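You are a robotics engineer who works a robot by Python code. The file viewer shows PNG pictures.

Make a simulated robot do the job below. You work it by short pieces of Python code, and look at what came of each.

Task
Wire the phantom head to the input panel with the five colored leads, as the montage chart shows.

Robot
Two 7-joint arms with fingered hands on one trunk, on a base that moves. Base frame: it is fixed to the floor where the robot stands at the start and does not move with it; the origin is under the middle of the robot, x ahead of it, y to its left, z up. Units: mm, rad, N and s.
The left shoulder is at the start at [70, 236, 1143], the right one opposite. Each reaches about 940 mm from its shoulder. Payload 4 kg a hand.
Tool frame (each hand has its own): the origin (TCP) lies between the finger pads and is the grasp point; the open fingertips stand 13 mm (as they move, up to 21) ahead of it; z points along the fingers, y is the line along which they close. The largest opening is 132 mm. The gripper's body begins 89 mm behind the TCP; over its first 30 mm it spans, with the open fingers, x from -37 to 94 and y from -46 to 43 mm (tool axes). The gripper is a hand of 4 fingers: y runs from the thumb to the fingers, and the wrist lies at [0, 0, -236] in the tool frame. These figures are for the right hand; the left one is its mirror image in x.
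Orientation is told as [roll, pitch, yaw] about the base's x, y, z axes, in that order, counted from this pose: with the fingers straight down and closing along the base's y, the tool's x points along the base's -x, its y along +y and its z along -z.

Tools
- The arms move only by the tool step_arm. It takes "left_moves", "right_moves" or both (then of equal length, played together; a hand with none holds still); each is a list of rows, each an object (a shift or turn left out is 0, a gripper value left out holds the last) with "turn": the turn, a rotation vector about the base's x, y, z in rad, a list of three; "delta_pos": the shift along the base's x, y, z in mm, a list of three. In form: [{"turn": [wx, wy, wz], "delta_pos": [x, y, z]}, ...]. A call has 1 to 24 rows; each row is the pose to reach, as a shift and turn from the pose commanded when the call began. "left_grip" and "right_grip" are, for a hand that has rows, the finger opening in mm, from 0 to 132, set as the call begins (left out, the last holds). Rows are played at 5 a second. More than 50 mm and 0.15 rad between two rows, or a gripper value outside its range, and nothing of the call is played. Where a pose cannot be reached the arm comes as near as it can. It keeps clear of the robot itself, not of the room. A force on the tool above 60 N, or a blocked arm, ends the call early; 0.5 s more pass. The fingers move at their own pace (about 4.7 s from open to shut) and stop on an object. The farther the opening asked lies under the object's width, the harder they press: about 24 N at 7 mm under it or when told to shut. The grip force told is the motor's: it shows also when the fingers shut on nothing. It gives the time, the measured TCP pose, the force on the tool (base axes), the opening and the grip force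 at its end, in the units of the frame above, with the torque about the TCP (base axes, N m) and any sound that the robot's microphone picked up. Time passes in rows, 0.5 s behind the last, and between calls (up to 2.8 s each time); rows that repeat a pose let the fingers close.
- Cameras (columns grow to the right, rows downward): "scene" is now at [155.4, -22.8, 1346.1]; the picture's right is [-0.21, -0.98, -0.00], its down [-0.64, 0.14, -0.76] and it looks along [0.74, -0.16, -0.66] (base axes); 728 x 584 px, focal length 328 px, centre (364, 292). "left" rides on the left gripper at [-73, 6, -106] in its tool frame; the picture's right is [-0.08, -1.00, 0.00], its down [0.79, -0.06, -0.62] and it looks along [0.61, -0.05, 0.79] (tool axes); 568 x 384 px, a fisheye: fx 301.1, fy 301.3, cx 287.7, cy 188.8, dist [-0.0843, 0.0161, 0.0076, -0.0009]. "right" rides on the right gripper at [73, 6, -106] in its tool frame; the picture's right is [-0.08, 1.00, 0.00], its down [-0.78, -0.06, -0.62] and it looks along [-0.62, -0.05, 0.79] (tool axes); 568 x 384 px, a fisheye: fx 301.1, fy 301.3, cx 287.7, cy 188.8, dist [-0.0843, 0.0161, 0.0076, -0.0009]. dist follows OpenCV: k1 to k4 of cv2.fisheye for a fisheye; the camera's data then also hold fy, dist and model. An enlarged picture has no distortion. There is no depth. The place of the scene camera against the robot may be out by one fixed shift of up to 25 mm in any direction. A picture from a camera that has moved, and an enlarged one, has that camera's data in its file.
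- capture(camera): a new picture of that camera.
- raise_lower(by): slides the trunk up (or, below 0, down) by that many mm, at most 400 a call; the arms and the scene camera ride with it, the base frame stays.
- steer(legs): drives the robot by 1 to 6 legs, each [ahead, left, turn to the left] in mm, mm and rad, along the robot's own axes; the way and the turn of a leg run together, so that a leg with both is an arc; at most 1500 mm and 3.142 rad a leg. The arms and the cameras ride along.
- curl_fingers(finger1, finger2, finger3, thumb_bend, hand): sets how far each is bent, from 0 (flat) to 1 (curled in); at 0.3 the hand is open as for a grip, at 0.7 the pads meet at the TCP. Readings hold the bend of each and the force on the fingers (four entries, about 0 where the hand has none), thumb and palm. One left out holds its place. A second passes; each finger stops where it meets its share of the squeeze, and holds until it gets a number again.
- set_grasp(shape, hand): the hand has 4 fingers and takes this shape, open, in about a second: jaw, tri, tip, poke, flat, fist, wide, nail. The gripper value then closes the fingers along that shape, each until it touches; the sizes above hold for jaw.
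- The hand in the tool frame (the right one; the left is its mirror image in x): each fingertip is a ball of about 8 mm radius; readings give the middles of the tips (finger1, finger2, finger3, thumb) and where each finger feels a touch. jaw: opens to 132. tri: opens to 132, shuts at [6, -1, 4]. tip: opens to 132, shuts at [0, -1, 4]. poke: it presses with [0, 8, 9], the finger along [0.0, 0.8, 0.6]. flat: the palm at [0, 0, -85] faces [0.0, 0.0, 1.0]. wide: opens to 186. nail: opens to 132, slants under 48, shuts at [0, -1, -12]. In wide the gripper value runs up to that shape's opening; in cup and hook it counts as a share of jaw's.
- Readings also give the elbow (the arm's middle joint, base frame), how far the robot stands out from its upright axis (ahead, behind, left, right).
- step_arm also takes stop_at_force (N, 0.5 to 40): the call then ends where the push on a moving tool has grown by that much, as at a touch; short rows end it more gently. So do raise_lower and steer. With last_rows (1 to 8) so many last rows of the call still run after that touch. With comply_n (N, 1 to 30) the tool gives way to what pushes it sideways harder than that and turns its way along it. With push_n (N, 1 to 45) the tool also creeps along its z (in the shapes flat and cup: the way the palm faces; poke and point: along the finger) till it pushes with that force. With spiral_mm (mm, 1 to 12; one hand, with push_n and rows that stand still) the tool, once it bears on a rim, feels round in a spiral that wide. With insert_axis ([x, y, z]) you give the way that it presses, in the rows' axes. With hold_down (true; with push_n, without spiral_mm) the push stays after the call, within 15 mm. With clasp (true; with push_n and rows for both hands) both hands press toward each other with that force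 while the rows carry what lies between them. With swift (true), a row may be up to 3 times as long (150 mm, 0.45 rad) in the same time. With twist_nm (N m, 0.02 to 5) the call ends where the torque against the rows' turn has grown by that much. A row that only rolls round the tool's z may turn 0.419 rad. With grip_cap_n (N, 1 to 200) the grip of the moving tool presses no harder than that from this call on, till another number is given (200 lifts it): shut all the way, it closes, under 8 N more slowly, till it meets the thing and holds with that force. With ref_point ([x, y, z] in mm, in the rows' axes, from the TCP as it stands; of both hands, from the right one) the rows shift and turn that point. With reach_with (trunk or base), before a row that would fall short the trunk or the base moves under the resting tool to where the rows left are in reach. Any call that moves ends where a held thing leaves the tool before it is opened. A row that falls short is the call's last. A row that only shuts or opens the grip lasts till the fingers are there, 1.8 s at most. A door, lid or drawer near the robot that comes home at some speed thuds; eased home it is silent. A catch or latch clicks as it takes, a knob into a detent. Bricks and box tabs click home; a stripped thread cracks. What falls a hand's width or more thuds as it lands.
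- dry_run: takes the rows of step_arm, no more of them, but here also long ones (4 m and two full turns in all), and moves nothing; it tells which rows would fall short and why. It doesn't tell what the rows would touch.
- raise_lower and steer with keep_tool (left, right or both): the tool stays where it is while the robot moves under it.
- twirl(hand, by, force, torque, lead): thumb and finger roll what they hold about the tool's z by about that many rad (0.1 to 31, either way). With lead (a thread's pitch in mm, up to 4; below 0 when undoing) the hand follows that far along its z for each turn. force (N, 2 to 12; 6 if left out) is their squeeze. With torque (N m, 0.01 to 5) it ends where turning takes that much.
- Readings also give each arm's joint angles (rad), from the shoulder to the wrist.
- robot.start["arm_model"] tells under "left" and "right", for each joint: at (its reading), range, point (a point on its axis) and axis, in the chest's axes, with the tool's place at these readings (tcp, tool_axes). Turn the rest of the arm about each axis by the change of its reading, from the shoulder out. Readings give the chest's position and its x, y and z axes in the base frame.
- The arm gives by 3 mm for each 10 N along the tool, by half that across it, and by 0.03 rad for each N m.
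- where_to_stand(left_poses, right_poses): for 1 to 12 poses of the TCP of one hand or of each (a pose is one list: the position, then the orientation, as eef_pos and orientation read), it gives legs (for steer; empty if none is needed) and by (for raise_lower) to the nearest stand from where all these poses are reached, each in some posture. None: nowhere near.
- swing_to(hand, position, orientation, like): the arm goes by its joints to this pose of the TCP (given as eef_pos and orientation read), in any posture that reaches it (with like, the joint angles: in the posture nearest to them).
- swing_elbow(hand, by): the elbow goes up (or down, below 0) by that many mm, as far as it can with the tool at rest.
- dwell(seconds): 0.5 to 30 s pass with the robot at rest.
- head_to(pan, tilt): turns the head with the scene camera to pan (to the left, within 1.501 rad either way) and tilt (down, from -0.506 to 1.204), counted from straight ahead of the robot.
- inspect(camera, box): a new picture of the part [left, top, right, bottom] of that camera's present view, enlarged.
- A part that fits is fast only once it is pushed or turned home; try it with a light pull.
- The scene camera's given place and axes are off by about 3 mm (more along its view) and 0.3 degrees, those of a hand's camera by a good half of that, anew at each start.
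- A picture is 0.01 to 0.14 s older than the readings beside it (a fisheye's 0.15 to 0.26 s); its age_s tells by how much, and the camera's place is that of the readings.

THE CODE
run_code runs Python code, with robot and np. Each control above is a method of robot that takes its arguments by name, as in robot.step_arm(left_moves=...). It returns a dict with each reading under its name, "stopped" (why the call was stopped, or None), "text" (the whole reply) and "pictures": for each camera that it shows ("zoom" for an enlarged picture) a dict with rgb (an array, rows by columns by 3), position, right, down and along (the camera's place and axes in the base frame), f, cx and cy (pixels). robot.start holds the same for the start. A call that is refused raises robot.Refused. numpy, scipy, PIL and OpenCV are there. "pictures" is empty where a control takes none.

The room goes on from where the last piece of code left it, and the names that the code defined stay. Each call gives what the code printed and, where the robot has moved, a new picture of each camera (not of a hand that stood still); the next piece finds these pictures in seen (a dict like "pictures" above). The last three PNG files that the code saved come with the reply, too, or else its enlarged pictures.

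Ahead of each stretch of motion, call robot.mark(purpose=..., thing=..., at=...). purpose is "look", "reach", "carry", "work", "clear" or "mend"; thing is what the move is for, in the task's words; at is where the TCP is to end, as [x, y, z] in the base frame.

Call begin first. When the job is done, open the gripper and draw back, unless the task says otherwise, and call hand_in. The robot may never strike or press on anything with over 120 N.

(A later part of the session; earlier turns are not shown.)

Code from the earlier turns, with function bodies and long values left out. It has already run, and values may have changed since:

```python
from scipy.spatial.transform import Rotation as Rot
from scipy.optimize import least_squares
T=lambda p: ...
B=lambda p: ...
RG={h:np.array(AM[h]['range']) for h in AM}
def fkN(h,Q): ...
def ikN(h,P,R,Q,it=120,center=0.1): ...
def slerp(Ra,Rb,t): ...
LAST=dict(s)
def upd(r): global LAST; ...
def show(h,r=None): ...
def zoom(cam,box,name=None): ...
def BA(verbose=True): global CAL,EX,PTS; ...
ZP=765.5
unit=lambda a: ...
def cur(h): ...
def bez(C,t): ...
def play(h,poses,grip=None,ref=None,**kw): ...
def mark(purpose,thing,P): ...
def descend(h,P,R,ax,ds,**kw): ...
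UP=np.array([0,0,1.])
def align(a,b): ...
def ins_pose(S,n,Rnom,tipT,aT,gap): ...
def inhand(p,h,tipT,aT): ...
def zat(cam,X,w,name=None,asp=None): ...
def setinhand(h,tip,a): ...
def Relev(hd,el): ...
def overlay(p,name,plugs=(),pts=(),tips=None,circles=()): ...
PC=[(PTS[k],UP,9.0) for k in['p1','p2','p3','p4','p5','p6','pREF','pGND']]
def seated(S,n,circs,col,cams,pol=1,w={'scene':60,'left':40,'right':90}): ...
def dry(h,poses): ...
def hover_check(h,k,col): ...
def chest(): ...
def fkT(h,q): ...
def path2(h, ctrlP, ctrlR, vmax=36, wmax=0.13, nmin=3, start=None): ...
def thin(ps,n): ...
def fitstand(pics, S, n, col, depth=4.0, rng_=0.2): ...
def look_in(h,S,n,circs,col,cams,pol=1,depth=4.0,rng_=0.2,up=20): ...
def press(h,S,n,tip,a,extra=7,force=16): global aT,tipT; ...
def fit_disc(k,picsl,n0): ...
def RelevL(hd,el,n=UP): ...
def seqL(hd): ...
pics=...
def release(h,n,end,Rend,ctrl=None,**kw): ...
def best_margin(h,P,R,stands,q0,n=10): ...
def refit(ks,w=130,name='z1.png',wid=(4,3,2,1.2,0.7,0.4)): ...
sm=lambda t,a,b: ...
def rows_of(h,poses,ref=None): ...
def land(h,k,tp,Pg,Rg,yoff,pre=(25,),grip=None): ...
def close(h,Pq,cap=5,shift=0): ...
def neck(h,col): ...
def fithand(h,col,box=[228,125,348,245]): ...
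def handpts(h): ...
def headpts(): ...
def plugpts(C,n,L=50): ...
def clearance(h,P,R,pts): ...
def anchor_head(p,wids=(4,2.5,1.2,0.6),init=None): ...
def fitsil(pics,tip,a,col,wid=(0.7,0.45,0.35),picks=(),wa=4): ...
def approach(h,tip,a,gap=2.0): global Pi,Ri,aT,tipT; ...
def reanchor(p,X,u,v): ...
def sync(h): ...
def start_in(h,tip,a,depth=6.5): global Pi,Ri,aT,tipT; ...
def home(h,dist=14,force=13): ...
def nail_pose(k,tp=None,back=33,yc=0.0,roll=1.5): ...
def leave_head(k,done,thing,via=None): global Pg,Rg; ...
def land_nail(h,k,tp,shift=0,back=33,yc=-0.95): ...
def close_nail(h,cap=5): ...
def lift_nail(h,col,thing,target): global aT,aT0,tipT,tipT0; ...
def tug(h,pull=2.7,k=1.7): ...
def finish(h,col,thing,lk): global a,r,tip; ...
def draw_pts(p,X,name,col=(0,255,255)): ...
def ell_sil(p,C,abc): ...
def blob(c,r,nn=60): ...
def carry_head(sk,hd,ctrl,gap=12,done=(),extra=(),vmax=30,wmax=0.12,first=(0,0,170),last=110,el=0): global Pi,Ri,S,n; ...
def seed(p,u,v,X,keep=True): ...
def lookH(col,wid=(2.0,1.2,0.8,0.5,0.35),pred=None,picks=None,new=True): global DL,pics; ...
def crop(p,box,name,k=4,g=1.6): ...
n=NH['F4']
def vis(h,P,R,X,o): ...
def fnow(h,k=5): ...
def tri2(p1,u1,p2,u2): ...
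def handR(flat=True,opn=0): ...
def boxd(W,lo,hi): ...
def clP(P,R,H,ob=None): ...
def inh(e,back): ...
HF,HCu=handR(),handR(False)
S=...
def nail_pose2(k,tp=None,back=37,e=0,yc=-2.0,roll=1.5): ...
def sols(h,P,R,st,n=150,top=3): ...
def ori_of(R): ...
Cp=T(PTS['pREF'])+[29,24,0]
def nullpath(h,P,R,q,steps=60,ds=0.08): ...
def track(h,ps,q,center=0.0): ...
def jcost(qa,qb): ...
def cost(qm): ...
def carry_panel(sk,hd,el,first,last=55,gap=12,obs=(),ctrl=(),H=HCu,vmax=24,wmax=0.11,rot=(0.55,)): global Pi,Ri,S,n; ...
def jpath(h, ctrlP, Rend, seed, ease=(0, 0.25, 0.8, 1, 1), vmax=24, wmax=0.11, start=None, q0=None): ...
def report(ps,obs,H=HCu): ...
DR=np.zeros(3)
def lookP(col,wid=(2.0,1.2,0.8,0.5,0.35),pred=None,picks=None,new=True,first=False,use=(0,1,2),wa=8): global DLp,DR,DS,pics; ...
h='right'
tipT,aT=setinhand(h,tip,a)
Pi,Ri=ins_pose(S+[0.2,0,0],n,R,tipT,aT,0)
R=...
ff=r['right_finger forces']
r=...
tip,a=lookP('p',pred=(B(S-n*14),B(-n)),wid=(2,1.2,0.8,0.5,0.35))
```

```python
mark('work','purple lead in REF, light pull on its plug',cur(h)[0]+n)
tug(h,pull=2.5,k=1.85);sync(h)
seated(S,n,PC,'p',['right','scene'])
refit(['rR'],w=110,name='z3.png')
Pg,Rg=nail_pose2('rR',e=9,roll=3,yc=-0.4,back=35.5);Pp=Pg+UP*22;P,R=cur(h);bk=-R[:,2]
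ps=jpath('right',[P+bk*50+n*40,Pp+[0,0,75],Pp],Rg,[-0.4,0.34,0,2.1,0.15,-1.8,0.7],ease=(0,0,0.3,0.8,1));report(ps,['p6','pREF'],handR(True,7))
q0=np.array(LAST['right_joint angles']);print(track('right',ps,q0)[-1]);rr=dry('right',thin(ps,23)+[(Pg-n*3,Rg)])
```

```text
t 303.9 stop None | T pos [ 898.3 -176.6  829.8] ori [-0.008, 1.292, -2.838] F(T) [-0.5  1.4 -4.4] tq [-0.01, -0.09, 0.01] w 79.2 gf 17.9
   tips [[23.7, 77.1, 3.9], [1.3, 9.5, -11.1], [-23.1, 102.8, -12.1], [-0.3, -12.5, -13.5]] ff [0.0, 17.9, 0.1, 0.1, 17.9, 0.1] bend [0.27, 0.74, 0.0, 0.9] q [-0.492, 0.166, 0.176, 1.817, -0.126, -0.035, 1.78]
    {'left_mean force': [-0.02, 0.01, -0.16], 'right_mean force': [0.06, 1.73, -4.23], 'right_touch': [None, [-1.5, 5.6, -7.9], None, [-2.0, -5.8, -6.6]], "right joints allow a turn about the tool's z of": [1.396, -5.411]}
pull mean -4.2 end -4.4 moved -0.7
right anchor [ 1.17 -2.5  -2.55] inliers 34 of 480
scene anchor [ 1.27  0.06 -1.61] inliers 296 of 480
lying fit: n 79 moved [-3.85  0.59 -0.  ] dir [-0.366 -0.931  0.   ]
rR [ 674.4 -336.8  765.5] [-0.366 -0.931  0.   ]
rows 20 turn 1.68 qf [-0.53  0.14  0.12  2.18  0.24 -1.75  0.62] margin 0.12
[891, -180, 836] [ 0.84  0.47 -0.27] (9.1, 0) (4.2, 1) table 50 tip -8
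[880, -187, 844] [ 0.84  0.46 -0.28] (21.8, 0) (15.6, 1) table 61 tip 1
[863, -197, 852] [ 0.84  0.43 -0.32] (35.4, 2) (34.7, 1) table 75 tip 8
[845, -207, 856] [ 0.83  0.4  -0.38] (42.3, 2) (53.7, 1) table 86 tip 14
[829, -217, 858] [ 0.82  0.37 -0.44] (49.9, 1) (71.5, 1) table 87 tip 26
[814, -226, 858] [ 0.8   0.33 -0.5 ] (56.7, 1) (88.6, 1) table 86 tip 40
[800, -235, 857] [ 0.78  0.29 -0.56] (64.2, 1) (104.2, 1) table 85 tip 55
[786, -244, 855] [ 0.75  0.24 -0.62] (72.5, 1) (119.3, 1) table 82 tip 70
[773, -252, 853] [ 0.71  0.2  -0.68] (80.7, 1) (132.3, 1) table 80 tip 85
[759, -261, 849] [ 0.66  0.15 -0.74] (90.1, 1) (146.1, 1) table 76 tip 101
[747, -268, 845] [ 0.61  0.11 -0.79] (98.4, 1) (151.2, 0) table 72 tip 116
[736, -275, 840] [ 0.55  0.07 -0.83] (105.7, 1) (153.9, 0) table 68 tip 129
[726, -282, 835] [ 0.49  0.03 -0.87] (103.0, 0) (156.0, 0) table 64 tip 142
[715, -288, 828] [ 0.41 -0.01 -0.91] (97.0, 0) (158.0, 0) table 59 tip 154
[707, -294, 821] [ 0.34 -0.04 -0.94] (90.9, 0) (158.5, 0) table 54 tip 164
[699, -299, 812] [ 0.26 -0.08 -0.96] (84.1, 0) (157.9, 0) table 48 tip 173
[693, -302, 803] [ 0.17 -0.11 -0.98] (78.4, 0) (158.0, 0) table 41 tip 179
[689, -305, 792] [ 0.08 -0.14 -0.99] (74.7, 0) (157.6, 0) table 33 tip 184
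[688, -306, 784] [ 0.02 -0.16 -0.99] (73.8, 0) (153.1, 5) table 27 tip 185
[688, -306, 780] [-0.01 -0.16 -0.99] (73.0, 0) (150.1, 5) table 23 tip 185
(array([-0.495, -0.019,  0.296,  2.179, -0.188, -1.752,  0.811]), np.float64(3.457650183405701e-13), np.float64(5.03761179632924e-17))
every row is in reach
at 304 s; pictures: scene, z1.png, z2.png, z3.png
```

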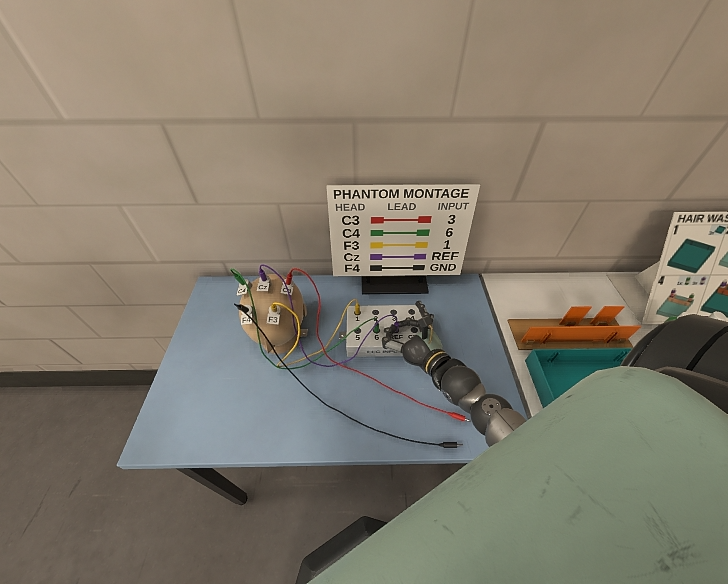

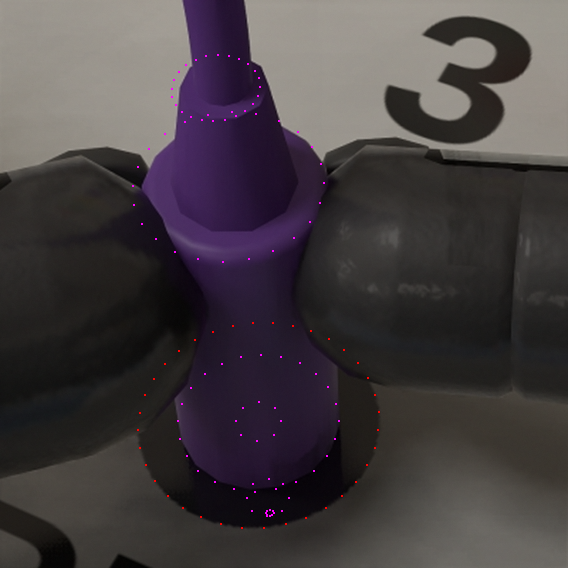

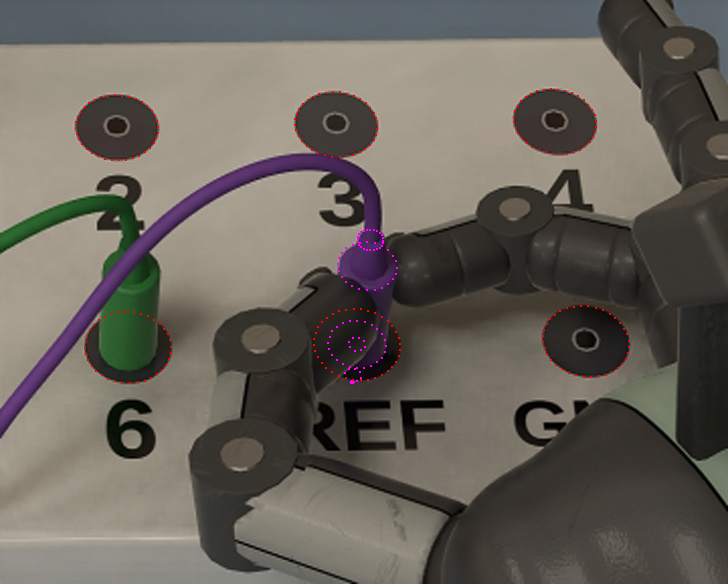

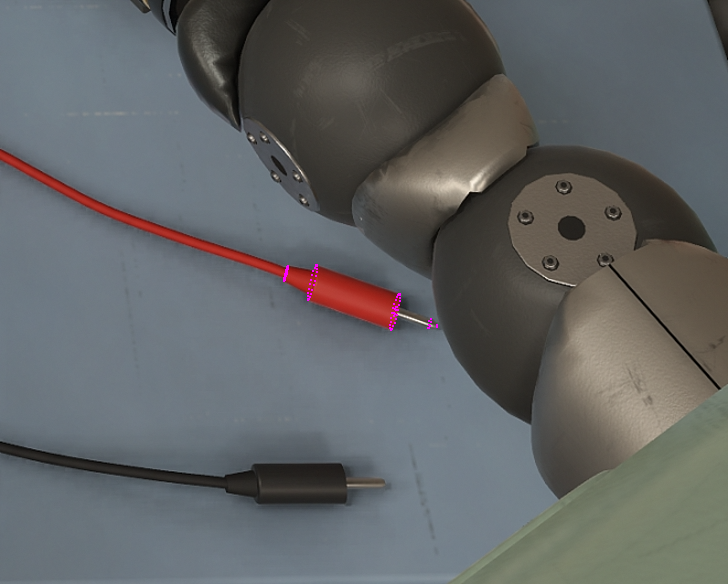

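```python
qr=track('right',ps,q0)[-1][0];tT,aT_=inh(8,35.5);S3=T(PTS['p3'])
for hd in(3,0,-5):
    P3,R3=ins_pose(S3,UP,Relev(hd,8),tT,aT_,12);print(hd,clP(P3-UP*26.5,R3,HCu),clP(P3-UP*26.5,R3,HCu,plugpts(T(PTS['pREF']),UP,56)),sols('right',P3-UP*30,R3,[*chest()[0],0.52],top=1))
P3,R3=ins_pose(S3,UP,Relev(-1,8),tT,aT_,12)
for seed_ in ([0.6,0.6,-0.9,0.9,0.3,1.0,2.2],[0.3,0.6,-0.3,0.9,-0.3,1.0,2.2]):
    p2=jpath('right',[Pp+[10,-5,80],P3+[-30,-60,60],P3+UP*45,P3],R3,seed_,start=(Pp,Rg),q0=qr,vmax=30,wmax=0.12);print(track('right',p2+[(P3-UP*30,R3)],qr)[-1])
    rr=dry('right',thin(ps,10)+thin(p2,13)+[(P3-UP*32,R3)])
report(p2,['p6','pREF'])
```

```text
3 (3.4, 0) (6.9, 2) [(np.float64(0.54), array([ 0.42,  0.91, -1.08,  0.84,  0.02,  1.19,  2.38]), array([ 689., -467., 1112.]))]
0 (5.4, 0) (8.9, 2) [(np.float64(0.46), array([ 0.49,  0.88, -1.14,  0.76, -0.01,  1.26,  2.36]), array([ 699., -454., 1112.]))]
-5 (5.6, 3) (12.0, 2) [(np.float64(0.3), array([ 0.59,  0.82, -1.27,  0.6 , -0.01,  1.4 ,  2.36]), array([ 713., -426., 1110.]))]
rows 41 turn 4.54 qf [ 0.49  0.97 -1.14  0.91  0.01  1.21  2.41] margin -0.62
(array([ 0.652,  0.745, -1.114,  0.435, -0.807,  1.381,  1.666]), np.float64(2.3437142008433856e-13), np.float64(4.64022156654453e-16))
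every row is in reach
rows 35 turn 3.87 qf [ 0.48  0.93 -0.96  0.86 -0.46  1.2   2.03] margin -0.06
(array([ 0.684,  0.714, -1.157,  0.364, -0.857,  1.421,  1.615]), np.float64(2.8421709430404007e-13), np.float64(4.002767188514053e-16))
every row is in reach
[688, -306, 783] [ 0.02 -0.16 -0.99] (72.6, 0) (153.4, 5) table 15 tip 184
[691, -306, 791] [ 0.1  -0.15 -0.98] (70.6, 0) (153.4, 0) table 29 tip 182
[697, -305, 803] [ 0.22 -0.11 -0.97] (69.8, 0) (147.3, 0) table 40 tip 174
[705, -303, 813] [ 0.32 -0.07 -0.94] (69.7, 0) (140.8, 0) table 47 tip 164
[716, -300, 823] [ 0.41 -0.02 -0.91] (68.1, 0) (133.4, 0) table 54 tip 152
[725, -297, 830] [ 0.47  0.04 -0.88] (69.2, 0) (125.0, 0) table 59 tip 140
[738, -292, 839] [ 0.52  0.12 -0.84] (73.1, 0) (115.5, 0) table 65 tip 124
[750, -288, 846] [ 0.54  0.2  -0.81] (78.3, 0) (104.8, 0) table 70 tip 111
[762, -283, 852] [ 0.54  0.28 -0.79] (84.6, 0) (94.2, 0) table 75 tip 97
[773, -279, 857] [ 0.52  0.35 -0.78] (85.3, 0) (85.7, 0) table 80 tip 86
[784, -275, 862] [ 0.49  0.41 -0.77] (81.5, 1) (77.4, 0) table 84 tip 76
[795, -270, 866] [ 0.43  0.46 -0.78] (77.6, 1) (69.5, 0) table 89 tip 68
[803, -266, 870] [ 0.37  0.49 -0.79] (75.4, 1) (63.6, 0) table 93 tip 64
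[810, -264, 872] [ 0.35  0.52 -0.78] (72.6, 2) (61.7, 0) table 95 tip 61
[810, -264, 872] [ 0.35  0.52 -0.78] (72.6, 2) (61.7, 0) table 95 tip 61
[810, -264, 872] [ 0.35  0.52 -0.78] (72.6, 2) (61.7, 0) table 95 tip 61
[812, -263, 873] [ 0.16  0.32 -0.93] (73.3, 2) (35.8, 0) table 106 tip 64
[812, -263, 873] [ 0.16  0.32 -0.93] (73.3, 2) (35.8, 0) table 106 tip 64
[812, -263, 873] [ 0.16  0.32 -0.93] (73.3, 2) (35.8, 0) table 106 tip 64
[820, -259, 875] [ 0.13  0.35 -0.93] (71.4, 2) (31.3, 0) table 108 tip 64
[827, -256, 877] [ 0.13  0.41 -0.9 ] (70.0, 2) (34.2, 0) table 108 tip 63
[833, -253, 879] [ 0.13  0.47 -0.87] (68.5, 2) (38.3, 0) table 108 tip 63
[843, -248, 882] [ 0.11  0.54 -0.83] (65.7, 2) (45.9, 0) table 109 tip 61
[851, -244, 884] [ 0.1  0.6 -0.8] (63.7, 2) (50.9, 0) table 110 tip 60
[863, -238, 886] [ 0.08  0.67 -0.74] (62.4, 2) (57.1, 1) table 112 tip 59
[872, -233, 888] [ 0.07  0.72 -0.69] (62.9, 2) (53.8, 1) table 113 tip 58
[884, -226, 890] [ 0.04  0.78 -0.62] (64.5, 2) (48.8, 1) table 114 tip 56
[894, -220, 891] [ 0.03  0.83 -0.56] (65.5, 2) (46.1, 1) table 115 tip 55
[904, -214, 891] [ 0.01  0.87 -0.49] (66.3, 2) (40.1, 2) table 116 tip 53
[915, -206, 890] [-0.    0.91 -0.41] (66.5, 2) (34.5, 2) table 117 tip 50
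[926, -198, 889] [-0.02  0.94 -0.33] (65.8, 2) (27.2, 2) table 110 tip 46
[935, -191, 885] [-0.03  0.97 -0.25] (59.7, 3) (20.5, 2) table 102 tip 42
[945, -182, 877] [-0.03  0.98 -0.18] (43.9, 3) (15.6, 2) table 90 tip 33
[949, -176, 865] [-0.03  0.99 -0.14] (29.4, 3) (14.1, 2) table 76 tip 20
[950, -175, 856] [-0.02  0.99 -0.14] (20.4, 3) (13.5, 2) table 65 tip 11
at 304 s; pictures: scene
```

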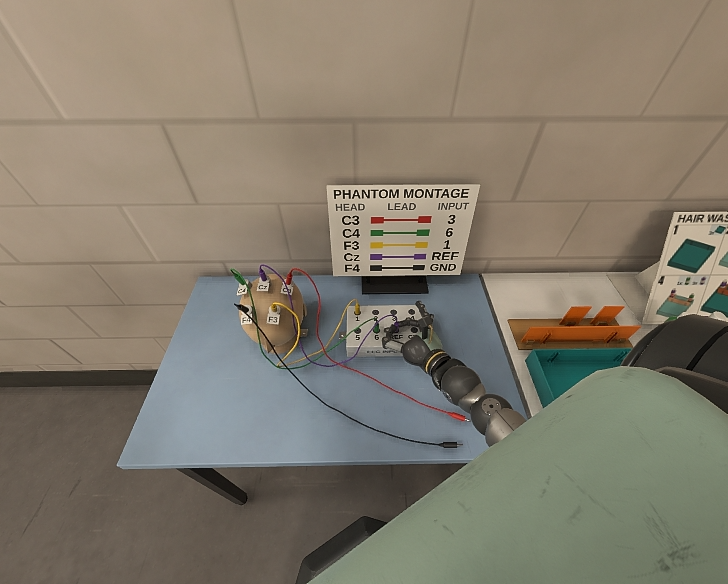

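```python
mark('reach','red lead, panel-end plug',Pg);sync(h);P,R=cur(h)
r=play(h,[(P-n*1.0,R)]*3+ps,grip=18,grip_cap_n=20);sync(h);print(r['right_shape'],cur(h)[0]-Pg)
tp,aa=hover_check('right','rR','r');print(tp,aa)
q=zat('scene',Cp,80,'z2.png')
```

```text
t 309.0 stop None | T pos [ 688.2 -305.5  781. ] ori [0.053, -0.158, -2.147] F(T) [-1.1 -0.1  0.1] tq [0.0, 0.01, -0.02] w 18.5 gf 0.0
   tips [[23.1, 100.6, -10.2], [0.7, 16.7, -11.6], [-23.1, 102.8, -12.1], [0.7, -18.7, -11.6]] ff [0.0, 0.0, 0.1, 0.0, 0.0, 0.1] bend [0.02, 0.7, 0.0, 0.54] q [-0.503, 0.0, 0.274, 2.183, -0.127, -1.752, 0.778]
    {"right joints allow a turn about the tool's z of": [2.618, -1.92]}
nail [-0.031  0.656 24.655]
lying fit: n 66 moved [-0.73  4.52  2.21] dir [-0.366 -0.93   0.   ]
[ 673.663 -332.23   767.705] [-0.366 -0.93   0.   ]
at 309 s; pictures: scene, right, z1.png, z2.png
```

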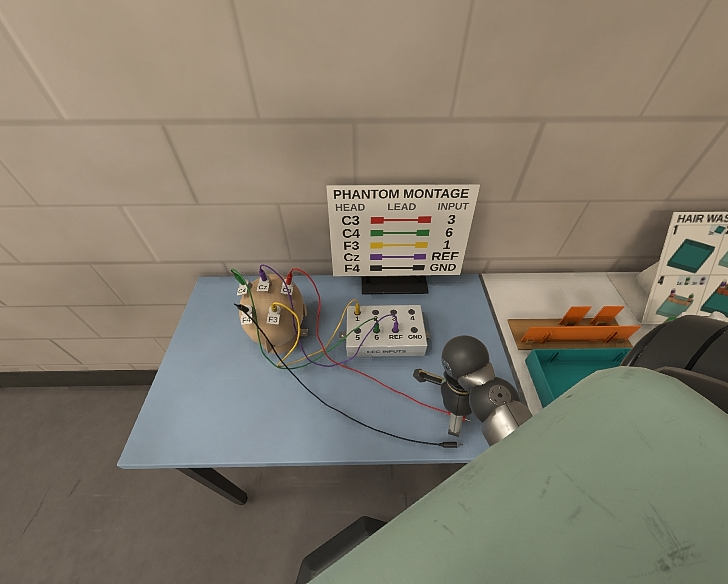

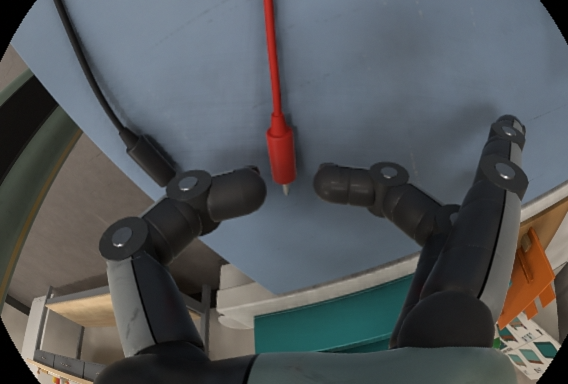

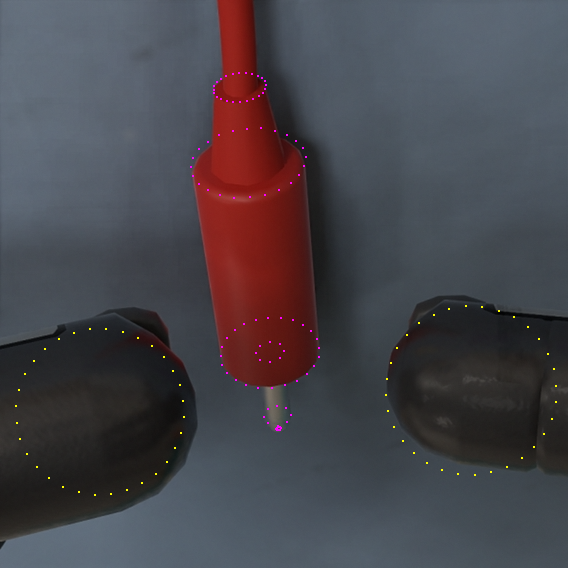

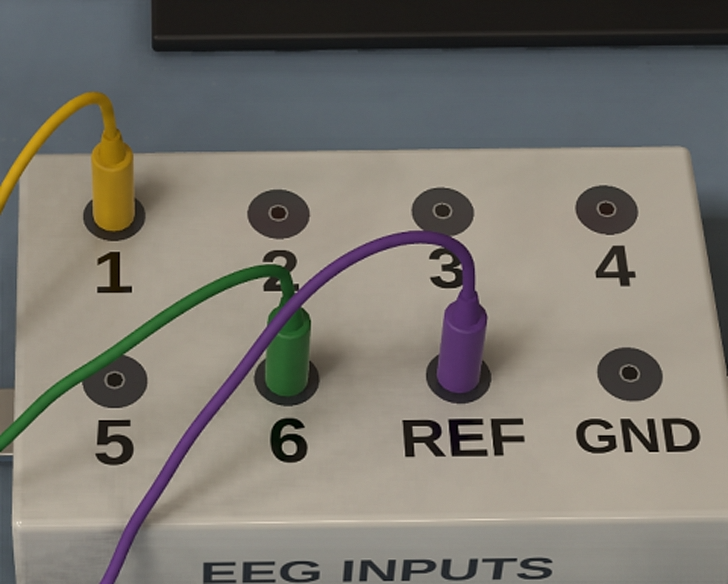

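```python
def landR(k,tp,e,back,roll=3,shift=0):
    global Pg,Rg
    P,R=cur('right');o=P+R@[73,6,-106.];dz=tp[2]-ZP-0.5;tq=tp+(o-tp)*(-dz*0.8)/(o[2]-tp[2])
    Pg,Rg=nail_pose2(k,tq,e=e,roll=roll,yc=-0.5,back=back);Pg=Pg+unit(Rg[:,1]*[1,1,0])*shift
    r=descend('right',Pg,Rg,UP,[20,15,11,8,6,5,4,3,2,1,0,-1,-2,-3,-4,-5,-6],stop_at_force=2.5);sync('right');print(tq,cur('right')[0]-Pg);return r
r=landR('rR',tp,9,35.5)
if (cur(h)[0]-Pg)[2]<3.8 and np.linalg.norm((cur(h)[0]-Pg)[:2])<2.8:
    P,R=cur('right');r=play('right',[(P,R)]*6,grip=0,grip_cap_n=5,push_n=3.5);sync('right')
tp,aa=hover_check('right','rR','r');P,R=cur('right');print(tp,aa,'ball centre back',(tp-(P+R@[0,-0.4,-12]))@aa,'in tool',R.T@(tp-aa*35.5-P))
```

```text
t 311.7 stop stopped in row 11 (right hand): the force on the tool changed by as much as was asked; the commanded pose now lies on the row's line, as far along as the tool got | T pos [ 688.4 -304.4  758.5] ori [0.053, -0.156, -2.149] F(T) [-0.1 -0.2  1. ] tq [0.02, -0.03, 0.0] w 18.6 gf 0.1
   tips [[23.1, 100.6, -10.2], [0.7, 16.7, -11.6], [-23.1, 102.8, -12.1], [0.2, -18.7, -13.1]] ff [0.0, 0.0, 0.0, 0.0, 0.8, 0.1] bend [0.02, 0.7, 0.0, 0.54] q [-0.506, 0.019, 0.251, 2.122, -0.127, -1.693, 0.808]
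    {'right_touch': [None, None, None, [5.6, -17.5, -4.3]], "right joints allow a turn about the tool's z of": [2.793, -2.269], 'stopped in row 11 (right hand)': "the force on the tool changed by as much as was asked; the commanded pose now lies on the row's line, as far along as the tool got"}
[ 673.064 -333.61   766.341] [ 0.173 -1.066  0.872]
t 314.2 stop None | T pos [ 690.  -303.   757.5] ori [0.064, -0.158, -2.149] F(T) [ 2.4 -0.2  4.2] tq [-0.13, -0.26, -0.01] w 6.6 gf 5.4
   tips [[22.5, 94.5, -4.9], [0.6, 10.0, -11.2], [-22.6, 85.2, 1.9], [0.5, -14.0, -12.8]] ff [2.7, 3.9, 1.2, 0.1, 3.6, 0.0] bend [0.09, 0.73, 0.2, 0.89] q [-0.513, 0.031, 0.241, 2.126, -0.126, -1.681, 0.824]
    {'left_mean force': [-0.03, -0.1, 0.12], 'right_mean force': [1.78, -0.77, 4.09], 'right_touch': [[24.0, 93.9, 1.4], [-0.2, 3.5, -9.9], [-22.1, 84.1, 8.4], [-0.2, -7.6, -9.1]], "right joints allow a turn about the tool's z of": [2.793, -2.269]}
lying fit: n 34 moved [-10.97 -22.12 -19.17] dir [-0.372 -0.928  0.   ]
[ 663.422 -358.874  746.327] [-0.372 -0.928  0.   ] ball centre back 62.15623299492664 in tool [-22.297  -3.222  17.371]
at 314 s; pictures: scene, right, z1.png
```

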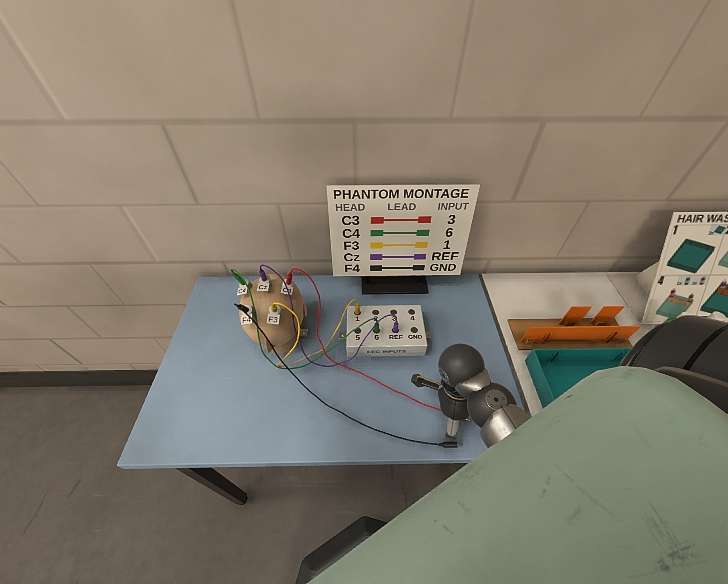

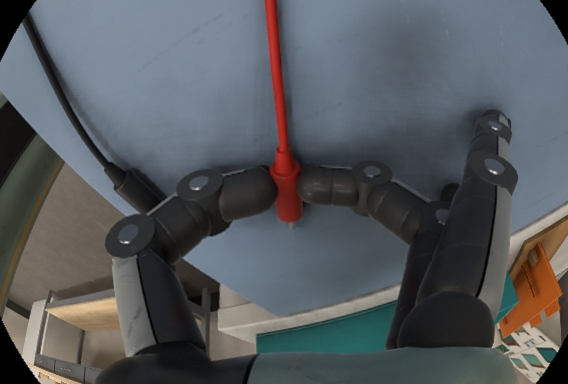

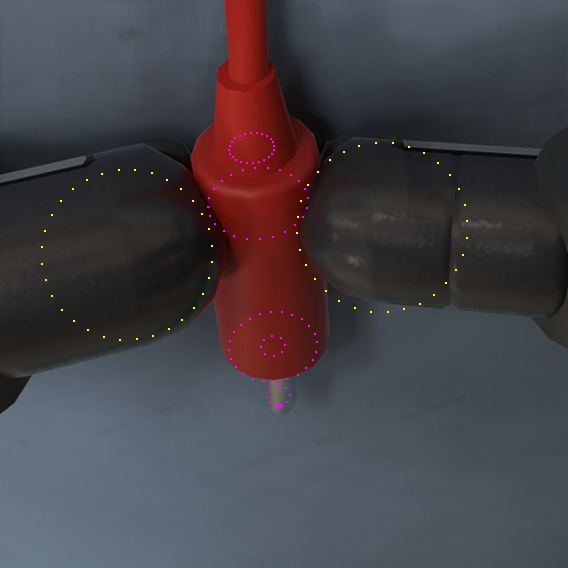

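```python
P,R=cur(h);tipT,aT=inh(8.5,35.3);tipT[1]=-1.2
mark('carry','red lead to input 3',T(PTS['p3'])+UP*22)
r=play(h,[(P+UP*d,R) for d in(3,8,14,20,26,31,35)],grip=0,grip_cap_n=20);sync(h)
p=zoom(h,[228,125,348,245]);tip,a=inhand(p,h,tipT,aT)
for i in range(2): tip,a=fitsil([p],tip,a,'r',wid=(1.2,0.7,0.4))
overlay(p,'z1.png',[(tip,a)]);tipT,aT=setinhand(h,T(tip),T(a));print(tipT,aT,np.degrees(np.arcsin(aT[2])));tipT0,aT0=tipT.copy(),aT.copy()
S=T(PTS['p3']);P,R=cur(h);q0=np.array(LAST['right_joint angles']);Pi,Ri=ins_pose(S,n,Relev(-0.5,8),tipT,aT,12)
for hd_,el_ in((80,35),(70,40),(60,45),(50,50),(40,50)):
    Rc=align(R[:,2],Relev(hd_,el_)[:,2])@R
    pp=path2(h,[P+[15,0,60],Pi+[-30,-70,55],Pi+[0,-10,45],Pi],[Rc,slerp(Rc,Ri,0.8),Ri],vmax=26,wmax=0.11)
    print(hd_,el_,len(pp),track(h,pp+[(Pi-n*28,Ri)],q0)[-1]);dry(h,thin(pp,23)+[(Pi-n*32,Ri)])
```

```text
t 315.9 stop None | T pos [ 686.6 -303.7  792.3] ori [0.051, -0.157, -2.147] F(T) [-0.6 -0.2 -0.1] tq [-0.01, 0.0, 0.01] w 3.9 gf 20.4
   tips [[23.3, 81.6, 1.8], [0.6, 10.0, -11.2], [-23.6, 77.9, 4.0], [0.3, -12.5, -13.0]] ff [0.0, 16.5, 0.0, 0.0, 16.2, 0.0] bend [0.22, 0.74, 0.26, 0.89] q [-0.504, -0.002, 0.274, 2.218, -0.119, -1.784, 0.768]
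    {'right_touch': [None, [-1.5, 4.8, -7.9], None, [-1.2, -6.3, -7.9]], "right joints allow a turn about the tool's z of": [2.618, -1.745]}
edges [28] med 0.067 dr [-0.137  0.     0.147] moved [-0.2   0.19 -0.07] [-0.012  0.005  0.02 ]
edges [27] med 0.054 dr [-0.096 -0.     0.129] moved [-0.07 -0.05  0.12] [-0.     0.001  0.014]
[-34.216  -1.496  -2.005] [-0.993 -0.012  0.114] 6.521670041242362
80 35 22 (array([ 0.77 ,  0.179,  1.776,  0.696,  0.181, -2.007, -0.936]), np.float64(0.7410081451185945), np.float64(0.0031337539304706476))
right hand would fall short: row 6, 7, 8, 9, 10, 11, 12, 13, 14, 15, 16, 17, 18, 19, 20, 21, 22, 23 (row 6: the arm would meet the robot's body; short by 19.0 mm and 0.087 rad; another posture of the arm reaches the last pose; with reach_with the robot looks for a place from which the rows are in reach)
70 40 21 (array([ 0.772,  0.177,  1.786,  0.699,  0.156, -2.007, -0.915]), np.float64(0.7487045080558734), np.float64(0.0031663084362588767))
right hand would fall short: row 6, 7, 8, 9, 10, 11, 12, 13, 14, 15, 16, 17, 18, 19, 20, 21, 22 (row 6: the arm would meet the robot's body; short by 10.0 mm and 0.052 rad; another posture of the arm reaches the last pose; with reach_with the robot looks for a place from which the rows are in reach)
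60 45 20 (array([ 0.773,  0.176,  1.798,  0.702,  0.129, -2.007, -0.892]), np.float64(0.7539418111556927), np.float64(0.0031884627895375764))
right hand would fall short: row 10, 11, 12, 13, 14, 15, 16, 17, 18, 19, 20, 21 (row 10: the arm would meet the robot's body; short by 22.0 mm and 0.087 rad; another posture of the arm reaches the last pose; with reach_with the robot looks for a place from which the rows are in reach)
50 50 20 (array([ 0.775,  0.175,  1.812,  0.705,  0.094, -2.007, -0.863]), np.float64(0.758019837560345), np.float64(0.0032057146416728274))
right hand would fall short: row 9, 10, 11, 12, 13, 14, 15, 16, 17, 18, 19, 20, 21 (row 9: the arm would meet the robot's body; short by 12.0 mm and 0.052 rad; another posture of the arm reaches the last pose; with reach_with the robot looks for a place from which the rows are in reach)
40 50 20 (array([ 0.776,  0.175,  1.824,  0.706,  0.066, -2.007, -0.84 ]), np.float64(0.7600099307744438), np.float64(0.00321413401083748))
right hand would fall short: row 9, 10, 11, 12, 13, 14, 15, 16, 17, 18, 19, 20, 21 (row 9: the arm would meet the robot's body; short by 24.0 mm and 0.105 rad; another posture of the arm reaches the last pose; with reach_with the robot looks for a place from which the rows are in reach)
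at 316 s; pictures: scene, right, z1.png
```

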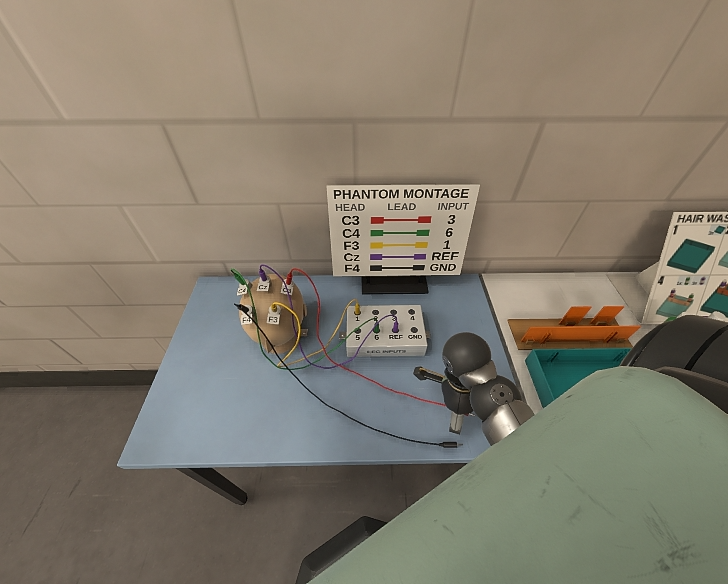

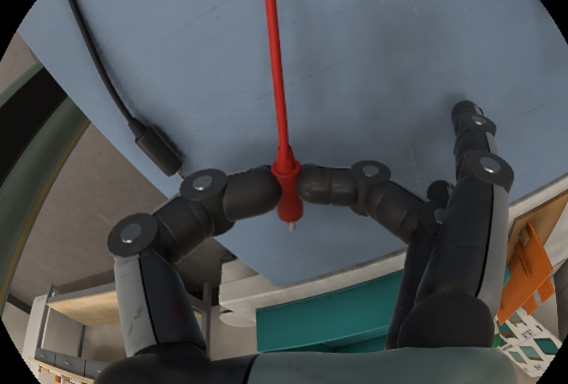

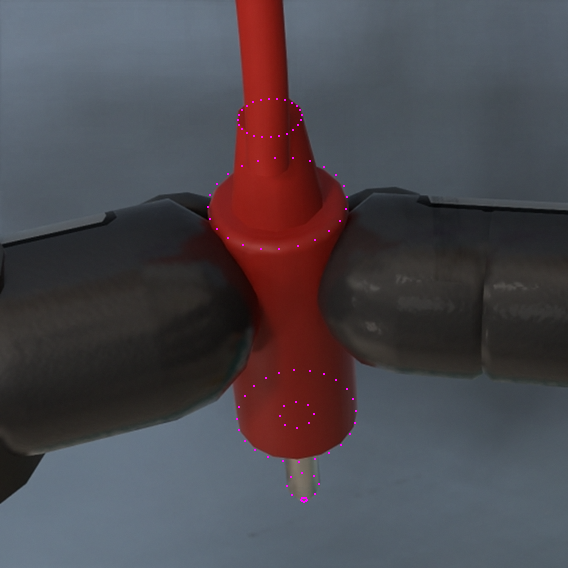

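```python
from scipy.special import comb
def jopt(h,ctrlP,Rend,seed,vmax=26,wmax=0.115,start=None,q0=None,deg=5,wp=0.03,wr=1.5,hold0=0,hold1=0):
    P0,Ra=start or cur(h);c,M=chest();q0=np.array(LAST[h+'_joint angles'] if q0 is None else q0)
    q0=ikN(h,M.T@(P0-c),M.T@Ra,q0[None],it=8,center=0)[0][0];qf=ikN(h,M.T@(ctrlP[-1]-c),M.T@Rend,np.array([seed],float),it=30,center=0)[0][0]
    Bn=lambda ts:np.stack([comb(deg,i)*ts**i*(1-ts)**(deg-i) for i in range(deg+1)],1)
    ts=np.linspace(0,1,31);Bm=Bn(ts);Pl=(np.array([bez([P0,*ctrlP],t) for t in ts])-c)@M
    def f(x):
        Q=Bm@np.vstack([q0,x.reshape(-1,7),qf]);p,Rt,_,_=fkN(h,Q);rr=Rot.from_matrix(Rt);dw=(rr[1:]*rr[:-1].inv()).as_rotvec()
        w=wr*(1+hold0*np.exp(-ts[:-1]/0.1)+hold1*np.exp(-(1-ts[1:])/0.1))
        return np.r_[((p-Pl)*wp).ravel(),np.diff(Q,axis=0).ravel()*2,(dw*w[:,None]).ravel()*2,np.maximum(0,0.15-np.minimum(Q-RG[h][:,0],RG[h][:,1]-Q)).ravel()*3]
    x=least_squares(f,np.linspace(q0,qf,deg+1)[1:-1].ravel(),max_nfev=60).x
    ts=np.linspace(0,1,301);Q=Bn(ts)@np.vstack([q0,x.reshape(-1,7),qf]);p,Rt,_,_=fkN(h,Q);Ps=c+p@M.T;Rs=Rot.from_matrix(M@Rt);dw=(Rs[1:]*Rs[:-1].inv()).magnitude()
    cc=np.r_[0,np.cumsum(((np.linalg.norm(np.diff(Ps,axis=0),axis=1)/vmax)**4+(dw/wmax)**4)**.25+1e-9)]
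    for m in range(3,200):
        w=np.minimum(1,np.minimum(np.arange(1,m+1),np.arange(m,0,-1))/3.0)
        if w.sum()>=cc[-1]: break
    ii=np.round(np.interp(np.cumsum(w)/w.sum()*cc[-1],cc,np.arange(301))).astype(int)
    print('rows',m,'turn',dw.sum().round(2),'qf',qf.round(2),'margin',np.minimum(Q-RG[h][:,0],RG[h][:,1]-Q).min().round(2))
    return [(Ps[i],Rs[i].as_matrix()) for i in ii[:-1]]+[(np.array(ctrlP[-1]),Rend)]
pp=jopt(h,[P+[25,0,55],Pi+[-30,-80,55],Pi+[0,-10,45],Pi],Ri,[0.49,0.97,-1.14,0.91,0.01,1.21,2.41],hold1=2)
report(pp,['p6','pREF']);print(track(h,pp+[(Pi-n*28,Ri)],q0)[-1]);rr=dry(h,thin(pp,23)+[(Pi-n*32,Ri)])
print(clP(Pi-n*26.5,Ri,HCu),clP(Pi-n*26.5,Ri,handR(True,7),plugpts(T(PTS['pREF']),UP,56)))
```

```text
rows 23 turn 2.17 qf [ 0.47  0.95 -1.12  0.88  0.03  1.24  2.41] margin 0.13
[687, -305, 796] [ 0.03 -0.17 -0.99] (71.6, 0) (154.4, 0) table 29 tip 186
[691, -304, 800] [ 0.1  -0.16 -0.98] (70.2, 0) (151.8, 0) table 39 tip 183
[698, -303, 808] [ 0.2  -0.14 -0.97] (70.8, 0) (146.8, 0) table 46 tip 175
[709, -301, 817] [ 0.3  -0.1  -0.95] (70.1, 0) (142.9, 0) table 52 tip 165
[721, -298, 825] [ 0.39 -0.05 -0.92] (69.7, 0) (138.9, 0) table 57 tip 153
[735, -295, 834] [ 0.47  0.02 -0.88] (72.4, 0) (132.6, 0) table 64 tip 139
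[750, -291, 842] [ 0.52  0.08 -0.85] (77.1, 0) (124.8, 0) table 69 tip 125
[766, -287, 849] [ 0.57  0.17 -0.8 ] (83.6, 0) (116.9, 0) table 76 tip 109
[781, -282, 856] [ 0.6   0.24 -0.76] (82.1, 1) (110.5, 0) table 81 tip 95
[797, -276, 862] [ 0.61  0.33 -0.72] (74.7, 1) (104.4, 0) table 87 tip 79
[814, -270, 867] [ 0.61  0.42 -0.67] (68.0, 2) (99.5, 0) table 92 tip 65
[832, -263, 873] [ 0.6   0.51 -0.62] (62.5, 2) (96.0, 0) table 97 tip 54
[848, -255, 877] [ 0.57  0.59 -0.57] (59.7, 2) (84.4, 1) table 102 tip 50
[864, -248, 881] [ 0.53  0.66 -0.53] (58.5, 2) (72.5, 2) table 106 tip 48
[879, -239, 884] [ 0.49  0.73 -0.47] (60.5, 2) (59.5, 2) table 110 tip 48
[894, -231, 887] [ 0.44  0.8  -0.42] (63.9, 2) (48.1, 2) table 114 tip 48
[908, -222, 888] [ 0.38  0.85 -0.36] (66.1, 2) (38.4, 2) table 114 tip 48
[920, -213, 888] [ 0.32  0.9  -0.3 ] (66.7, 2) (29.1, 2) table 109 tip 47
[931, -204, 885] [ 0.25  0.94 -0.24] (60.0, 3) (21.7, 2) table 103 tip 43
[939, -194, 880] [ 0.17  0.97 -0.19] (49.3, 3) (15.8, 2) table 94 tip 37
[946, -184, 872] [ 0.08  0.99 -0.14] (36.7, 3) (13.2, 2) table 84 tip 29
[949, -178, 863] [ 0.01  0.99 -0.12] (25.9, 3) (13.6, 2) table 74 tip 20
[949, -176, 855] [-0.01  0.99 -0.11] (18.3, 3) (13.5, 2) table 65 tip 12
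(array([ 0.665,  0.719, -1.141,  0.374, -0.805,  1.441,  1.648]), np.float64(3.8131724593878115e-13), np.float64(1.3913617617186683e-16))
every row is in reach
(5.0, 0) (6.1, 2)
at 316 s; pictures: scene
```

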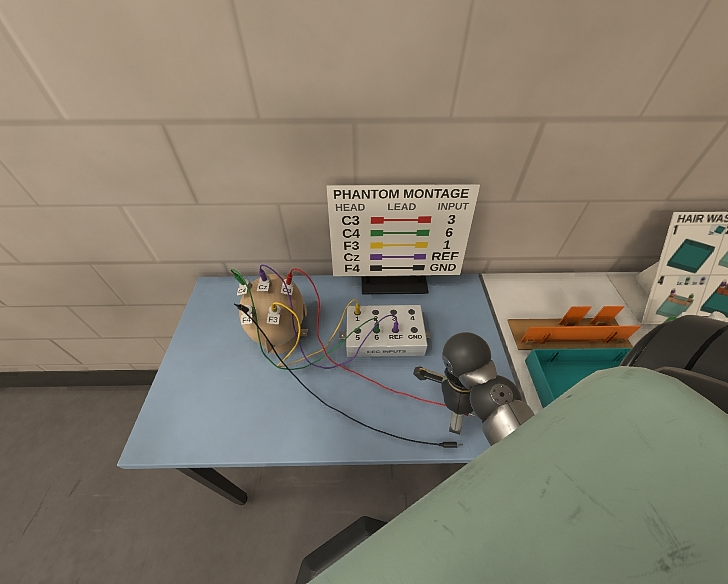

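```python
r=play(h,pp);sync(h);print(cur(h)[0]-Pi,chest()[0]);tip,a=lookP('r',first=True)
```

```text
t 321.6 stop None | T pos [ 949.7 -175.3  852.8] ori [0.086, 1.455, -1.671] F(T) [-0.1  0.3 -0.3] tq [-0.02, 0.01, 0.01] w 3.9 gf 20.0
   tips [[23.3, 81.6, 1.8], [0.6, 10.0, -11.2], [-23.6, 77.9, 4.0], [0.4, -12.1, -12.7]] ff [0.0, 17.3, 0.1, 0.0, 16.9, 0.0] bend [0.22, 0.74, 0.26, 0.9] q [0.611, 0.801, -0.92, 0.538, -1.059, 1.267, 1.475]
    {'right_touch': [None, [-0.4, 5.2, -8.2], None, [-1.6, -5.7, -8.9]], "right joints allow a turn about the tool's z of": [1.571, -6.283]}
[-1.038 -0.579 -0.603] [ 292.492 -127.881 1319.9  ]
scene anchor [ 1.31  0.07 -1.6 ] inliers 354 of 480
left anchor [ 1.69 -0.68 -0.33] inliers 257 of 480
right anchor [ 2.65 -3.14 -2.25] inliers 118 of 480
right anchor [ 2.7  -3.22 -2.27] inliers 83 of 480
edges [20, 56, 44] med 0.082 dr [-0.065 -0.038 -0.11 ] moved [-1.46  1.27  1.11] [-0.038 -0.002  0.001]
tip-S [ 0.13 -2.59 10.25] axis [-0.04  -0.004 -0.999] err deg 2.3 | hand cam alone [ 1.59 -3.85  9.14]
at 322 s; pictures: scene, right, z1.png, z2.png, z3.png
```

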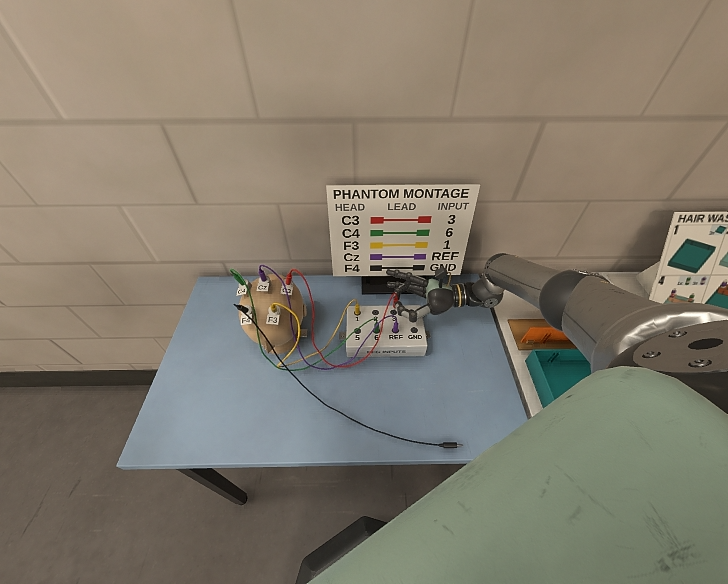

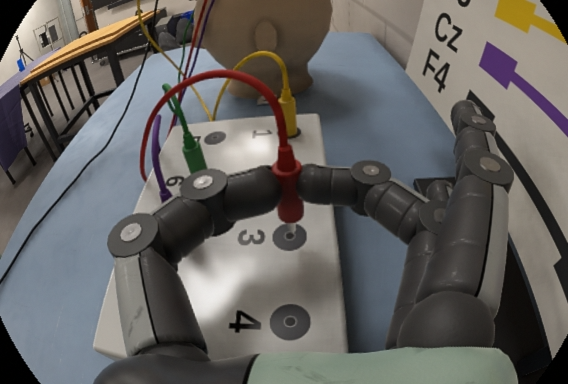

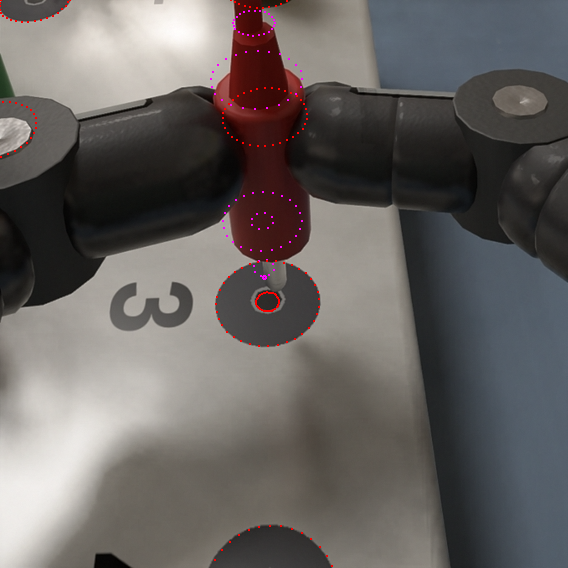

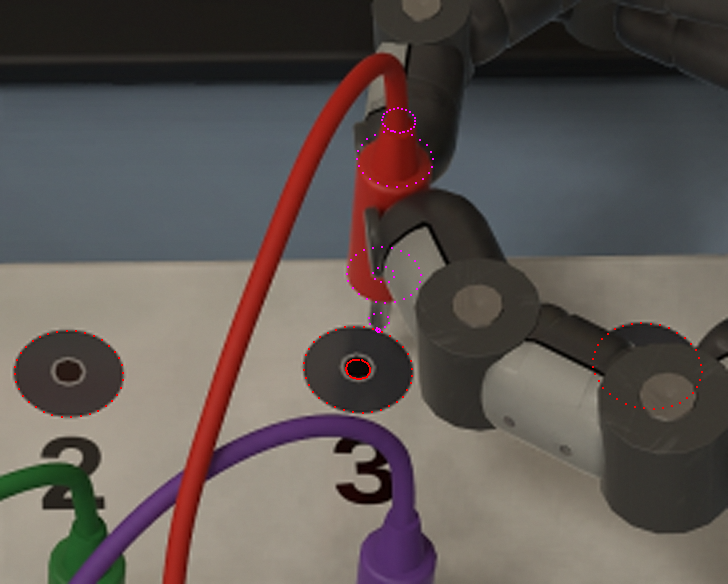

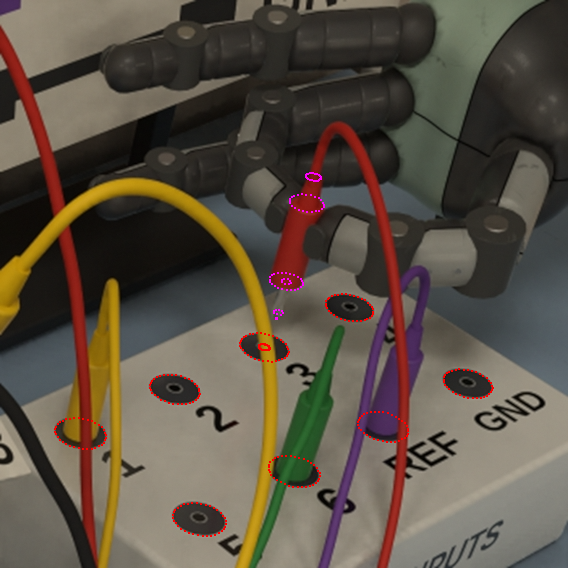

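```python
X1,X2,_=tri2(pics[0],(277,290),pics[1],(378,330));print(X1-S,X2-S)
tip=(X1+X2)/2;a=unit(cur(h)[1]@aT0);print(a)
r=approach(h,tip,a,3.2);sync(h);print(cur(h)[0]-Pi,chest()[0]);tip,a=lookP('r',wid=(1.2,0.8,0.5,0.35),use=(0,1),wa=16)
```

```text
[ 2.002 -3.154  7.465] [ 2.266 -2.907  7.639]
[-0.002 -0.002 -1.   ]
t 322.8 stop None | T pos [ 948.7 -172.5  849.2] ori [0.08, 1.454, -1.678] F(T) [-0.4  0.6 -0.3] tq [-0.01, -0.01, 0.04] w 3.9 gf 20.2
   tips [[23.3, 81.6, 1.8], [0.6, 10.0, -11.2], [-23.6, 77.9, 4.0], [0.4, -12.1, -12.7]] ff [0.1, 17.4, 0.0, 0.1, 16.9, 0.0] bend [0.22, 0.74, 0.26, 0.9] q [0.609, 0.792, -0.923, 0.531, -1.051, 1.267, 1.478]
    {'right_touch': [None, [-0.9, 4.7, -8.1], None, [-0.8, -6.0, -9.1]], "right joints allow a turn about the tool's z of": [1.571, -6.283]}
[-2.46  -1.379  1.284]
[1.602 0.791 2.444] [ 292.472 -127.783 1319.9  ]
scene anchor [ 1.33 -0.01 -1.61] inliers 339 of 480
left anchor [ 1.69 -0.54 -0.22] inliers 239 of 480
right anchor [ 1.51 -2.48 -0.69] inliers 165 of 480
right anchor [ 1.53 -2.53 -0.67] inliers 95 of 480
edges [24, 52] med 0.041 dr [-0.04   0.012  0.171] moved [-0.12 -0.23 -0.3 ] [-0.002 -0.008  0.   ]
tip-S [-0.33  0.34  5.35] axis [-0.005 -0.011 -1.   ] err deg 0.7 | hand cam alone [-0.21  0.57  5.65]
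at 323 s; pictures: scene, right, z1.png, z2.png, z3.png
```

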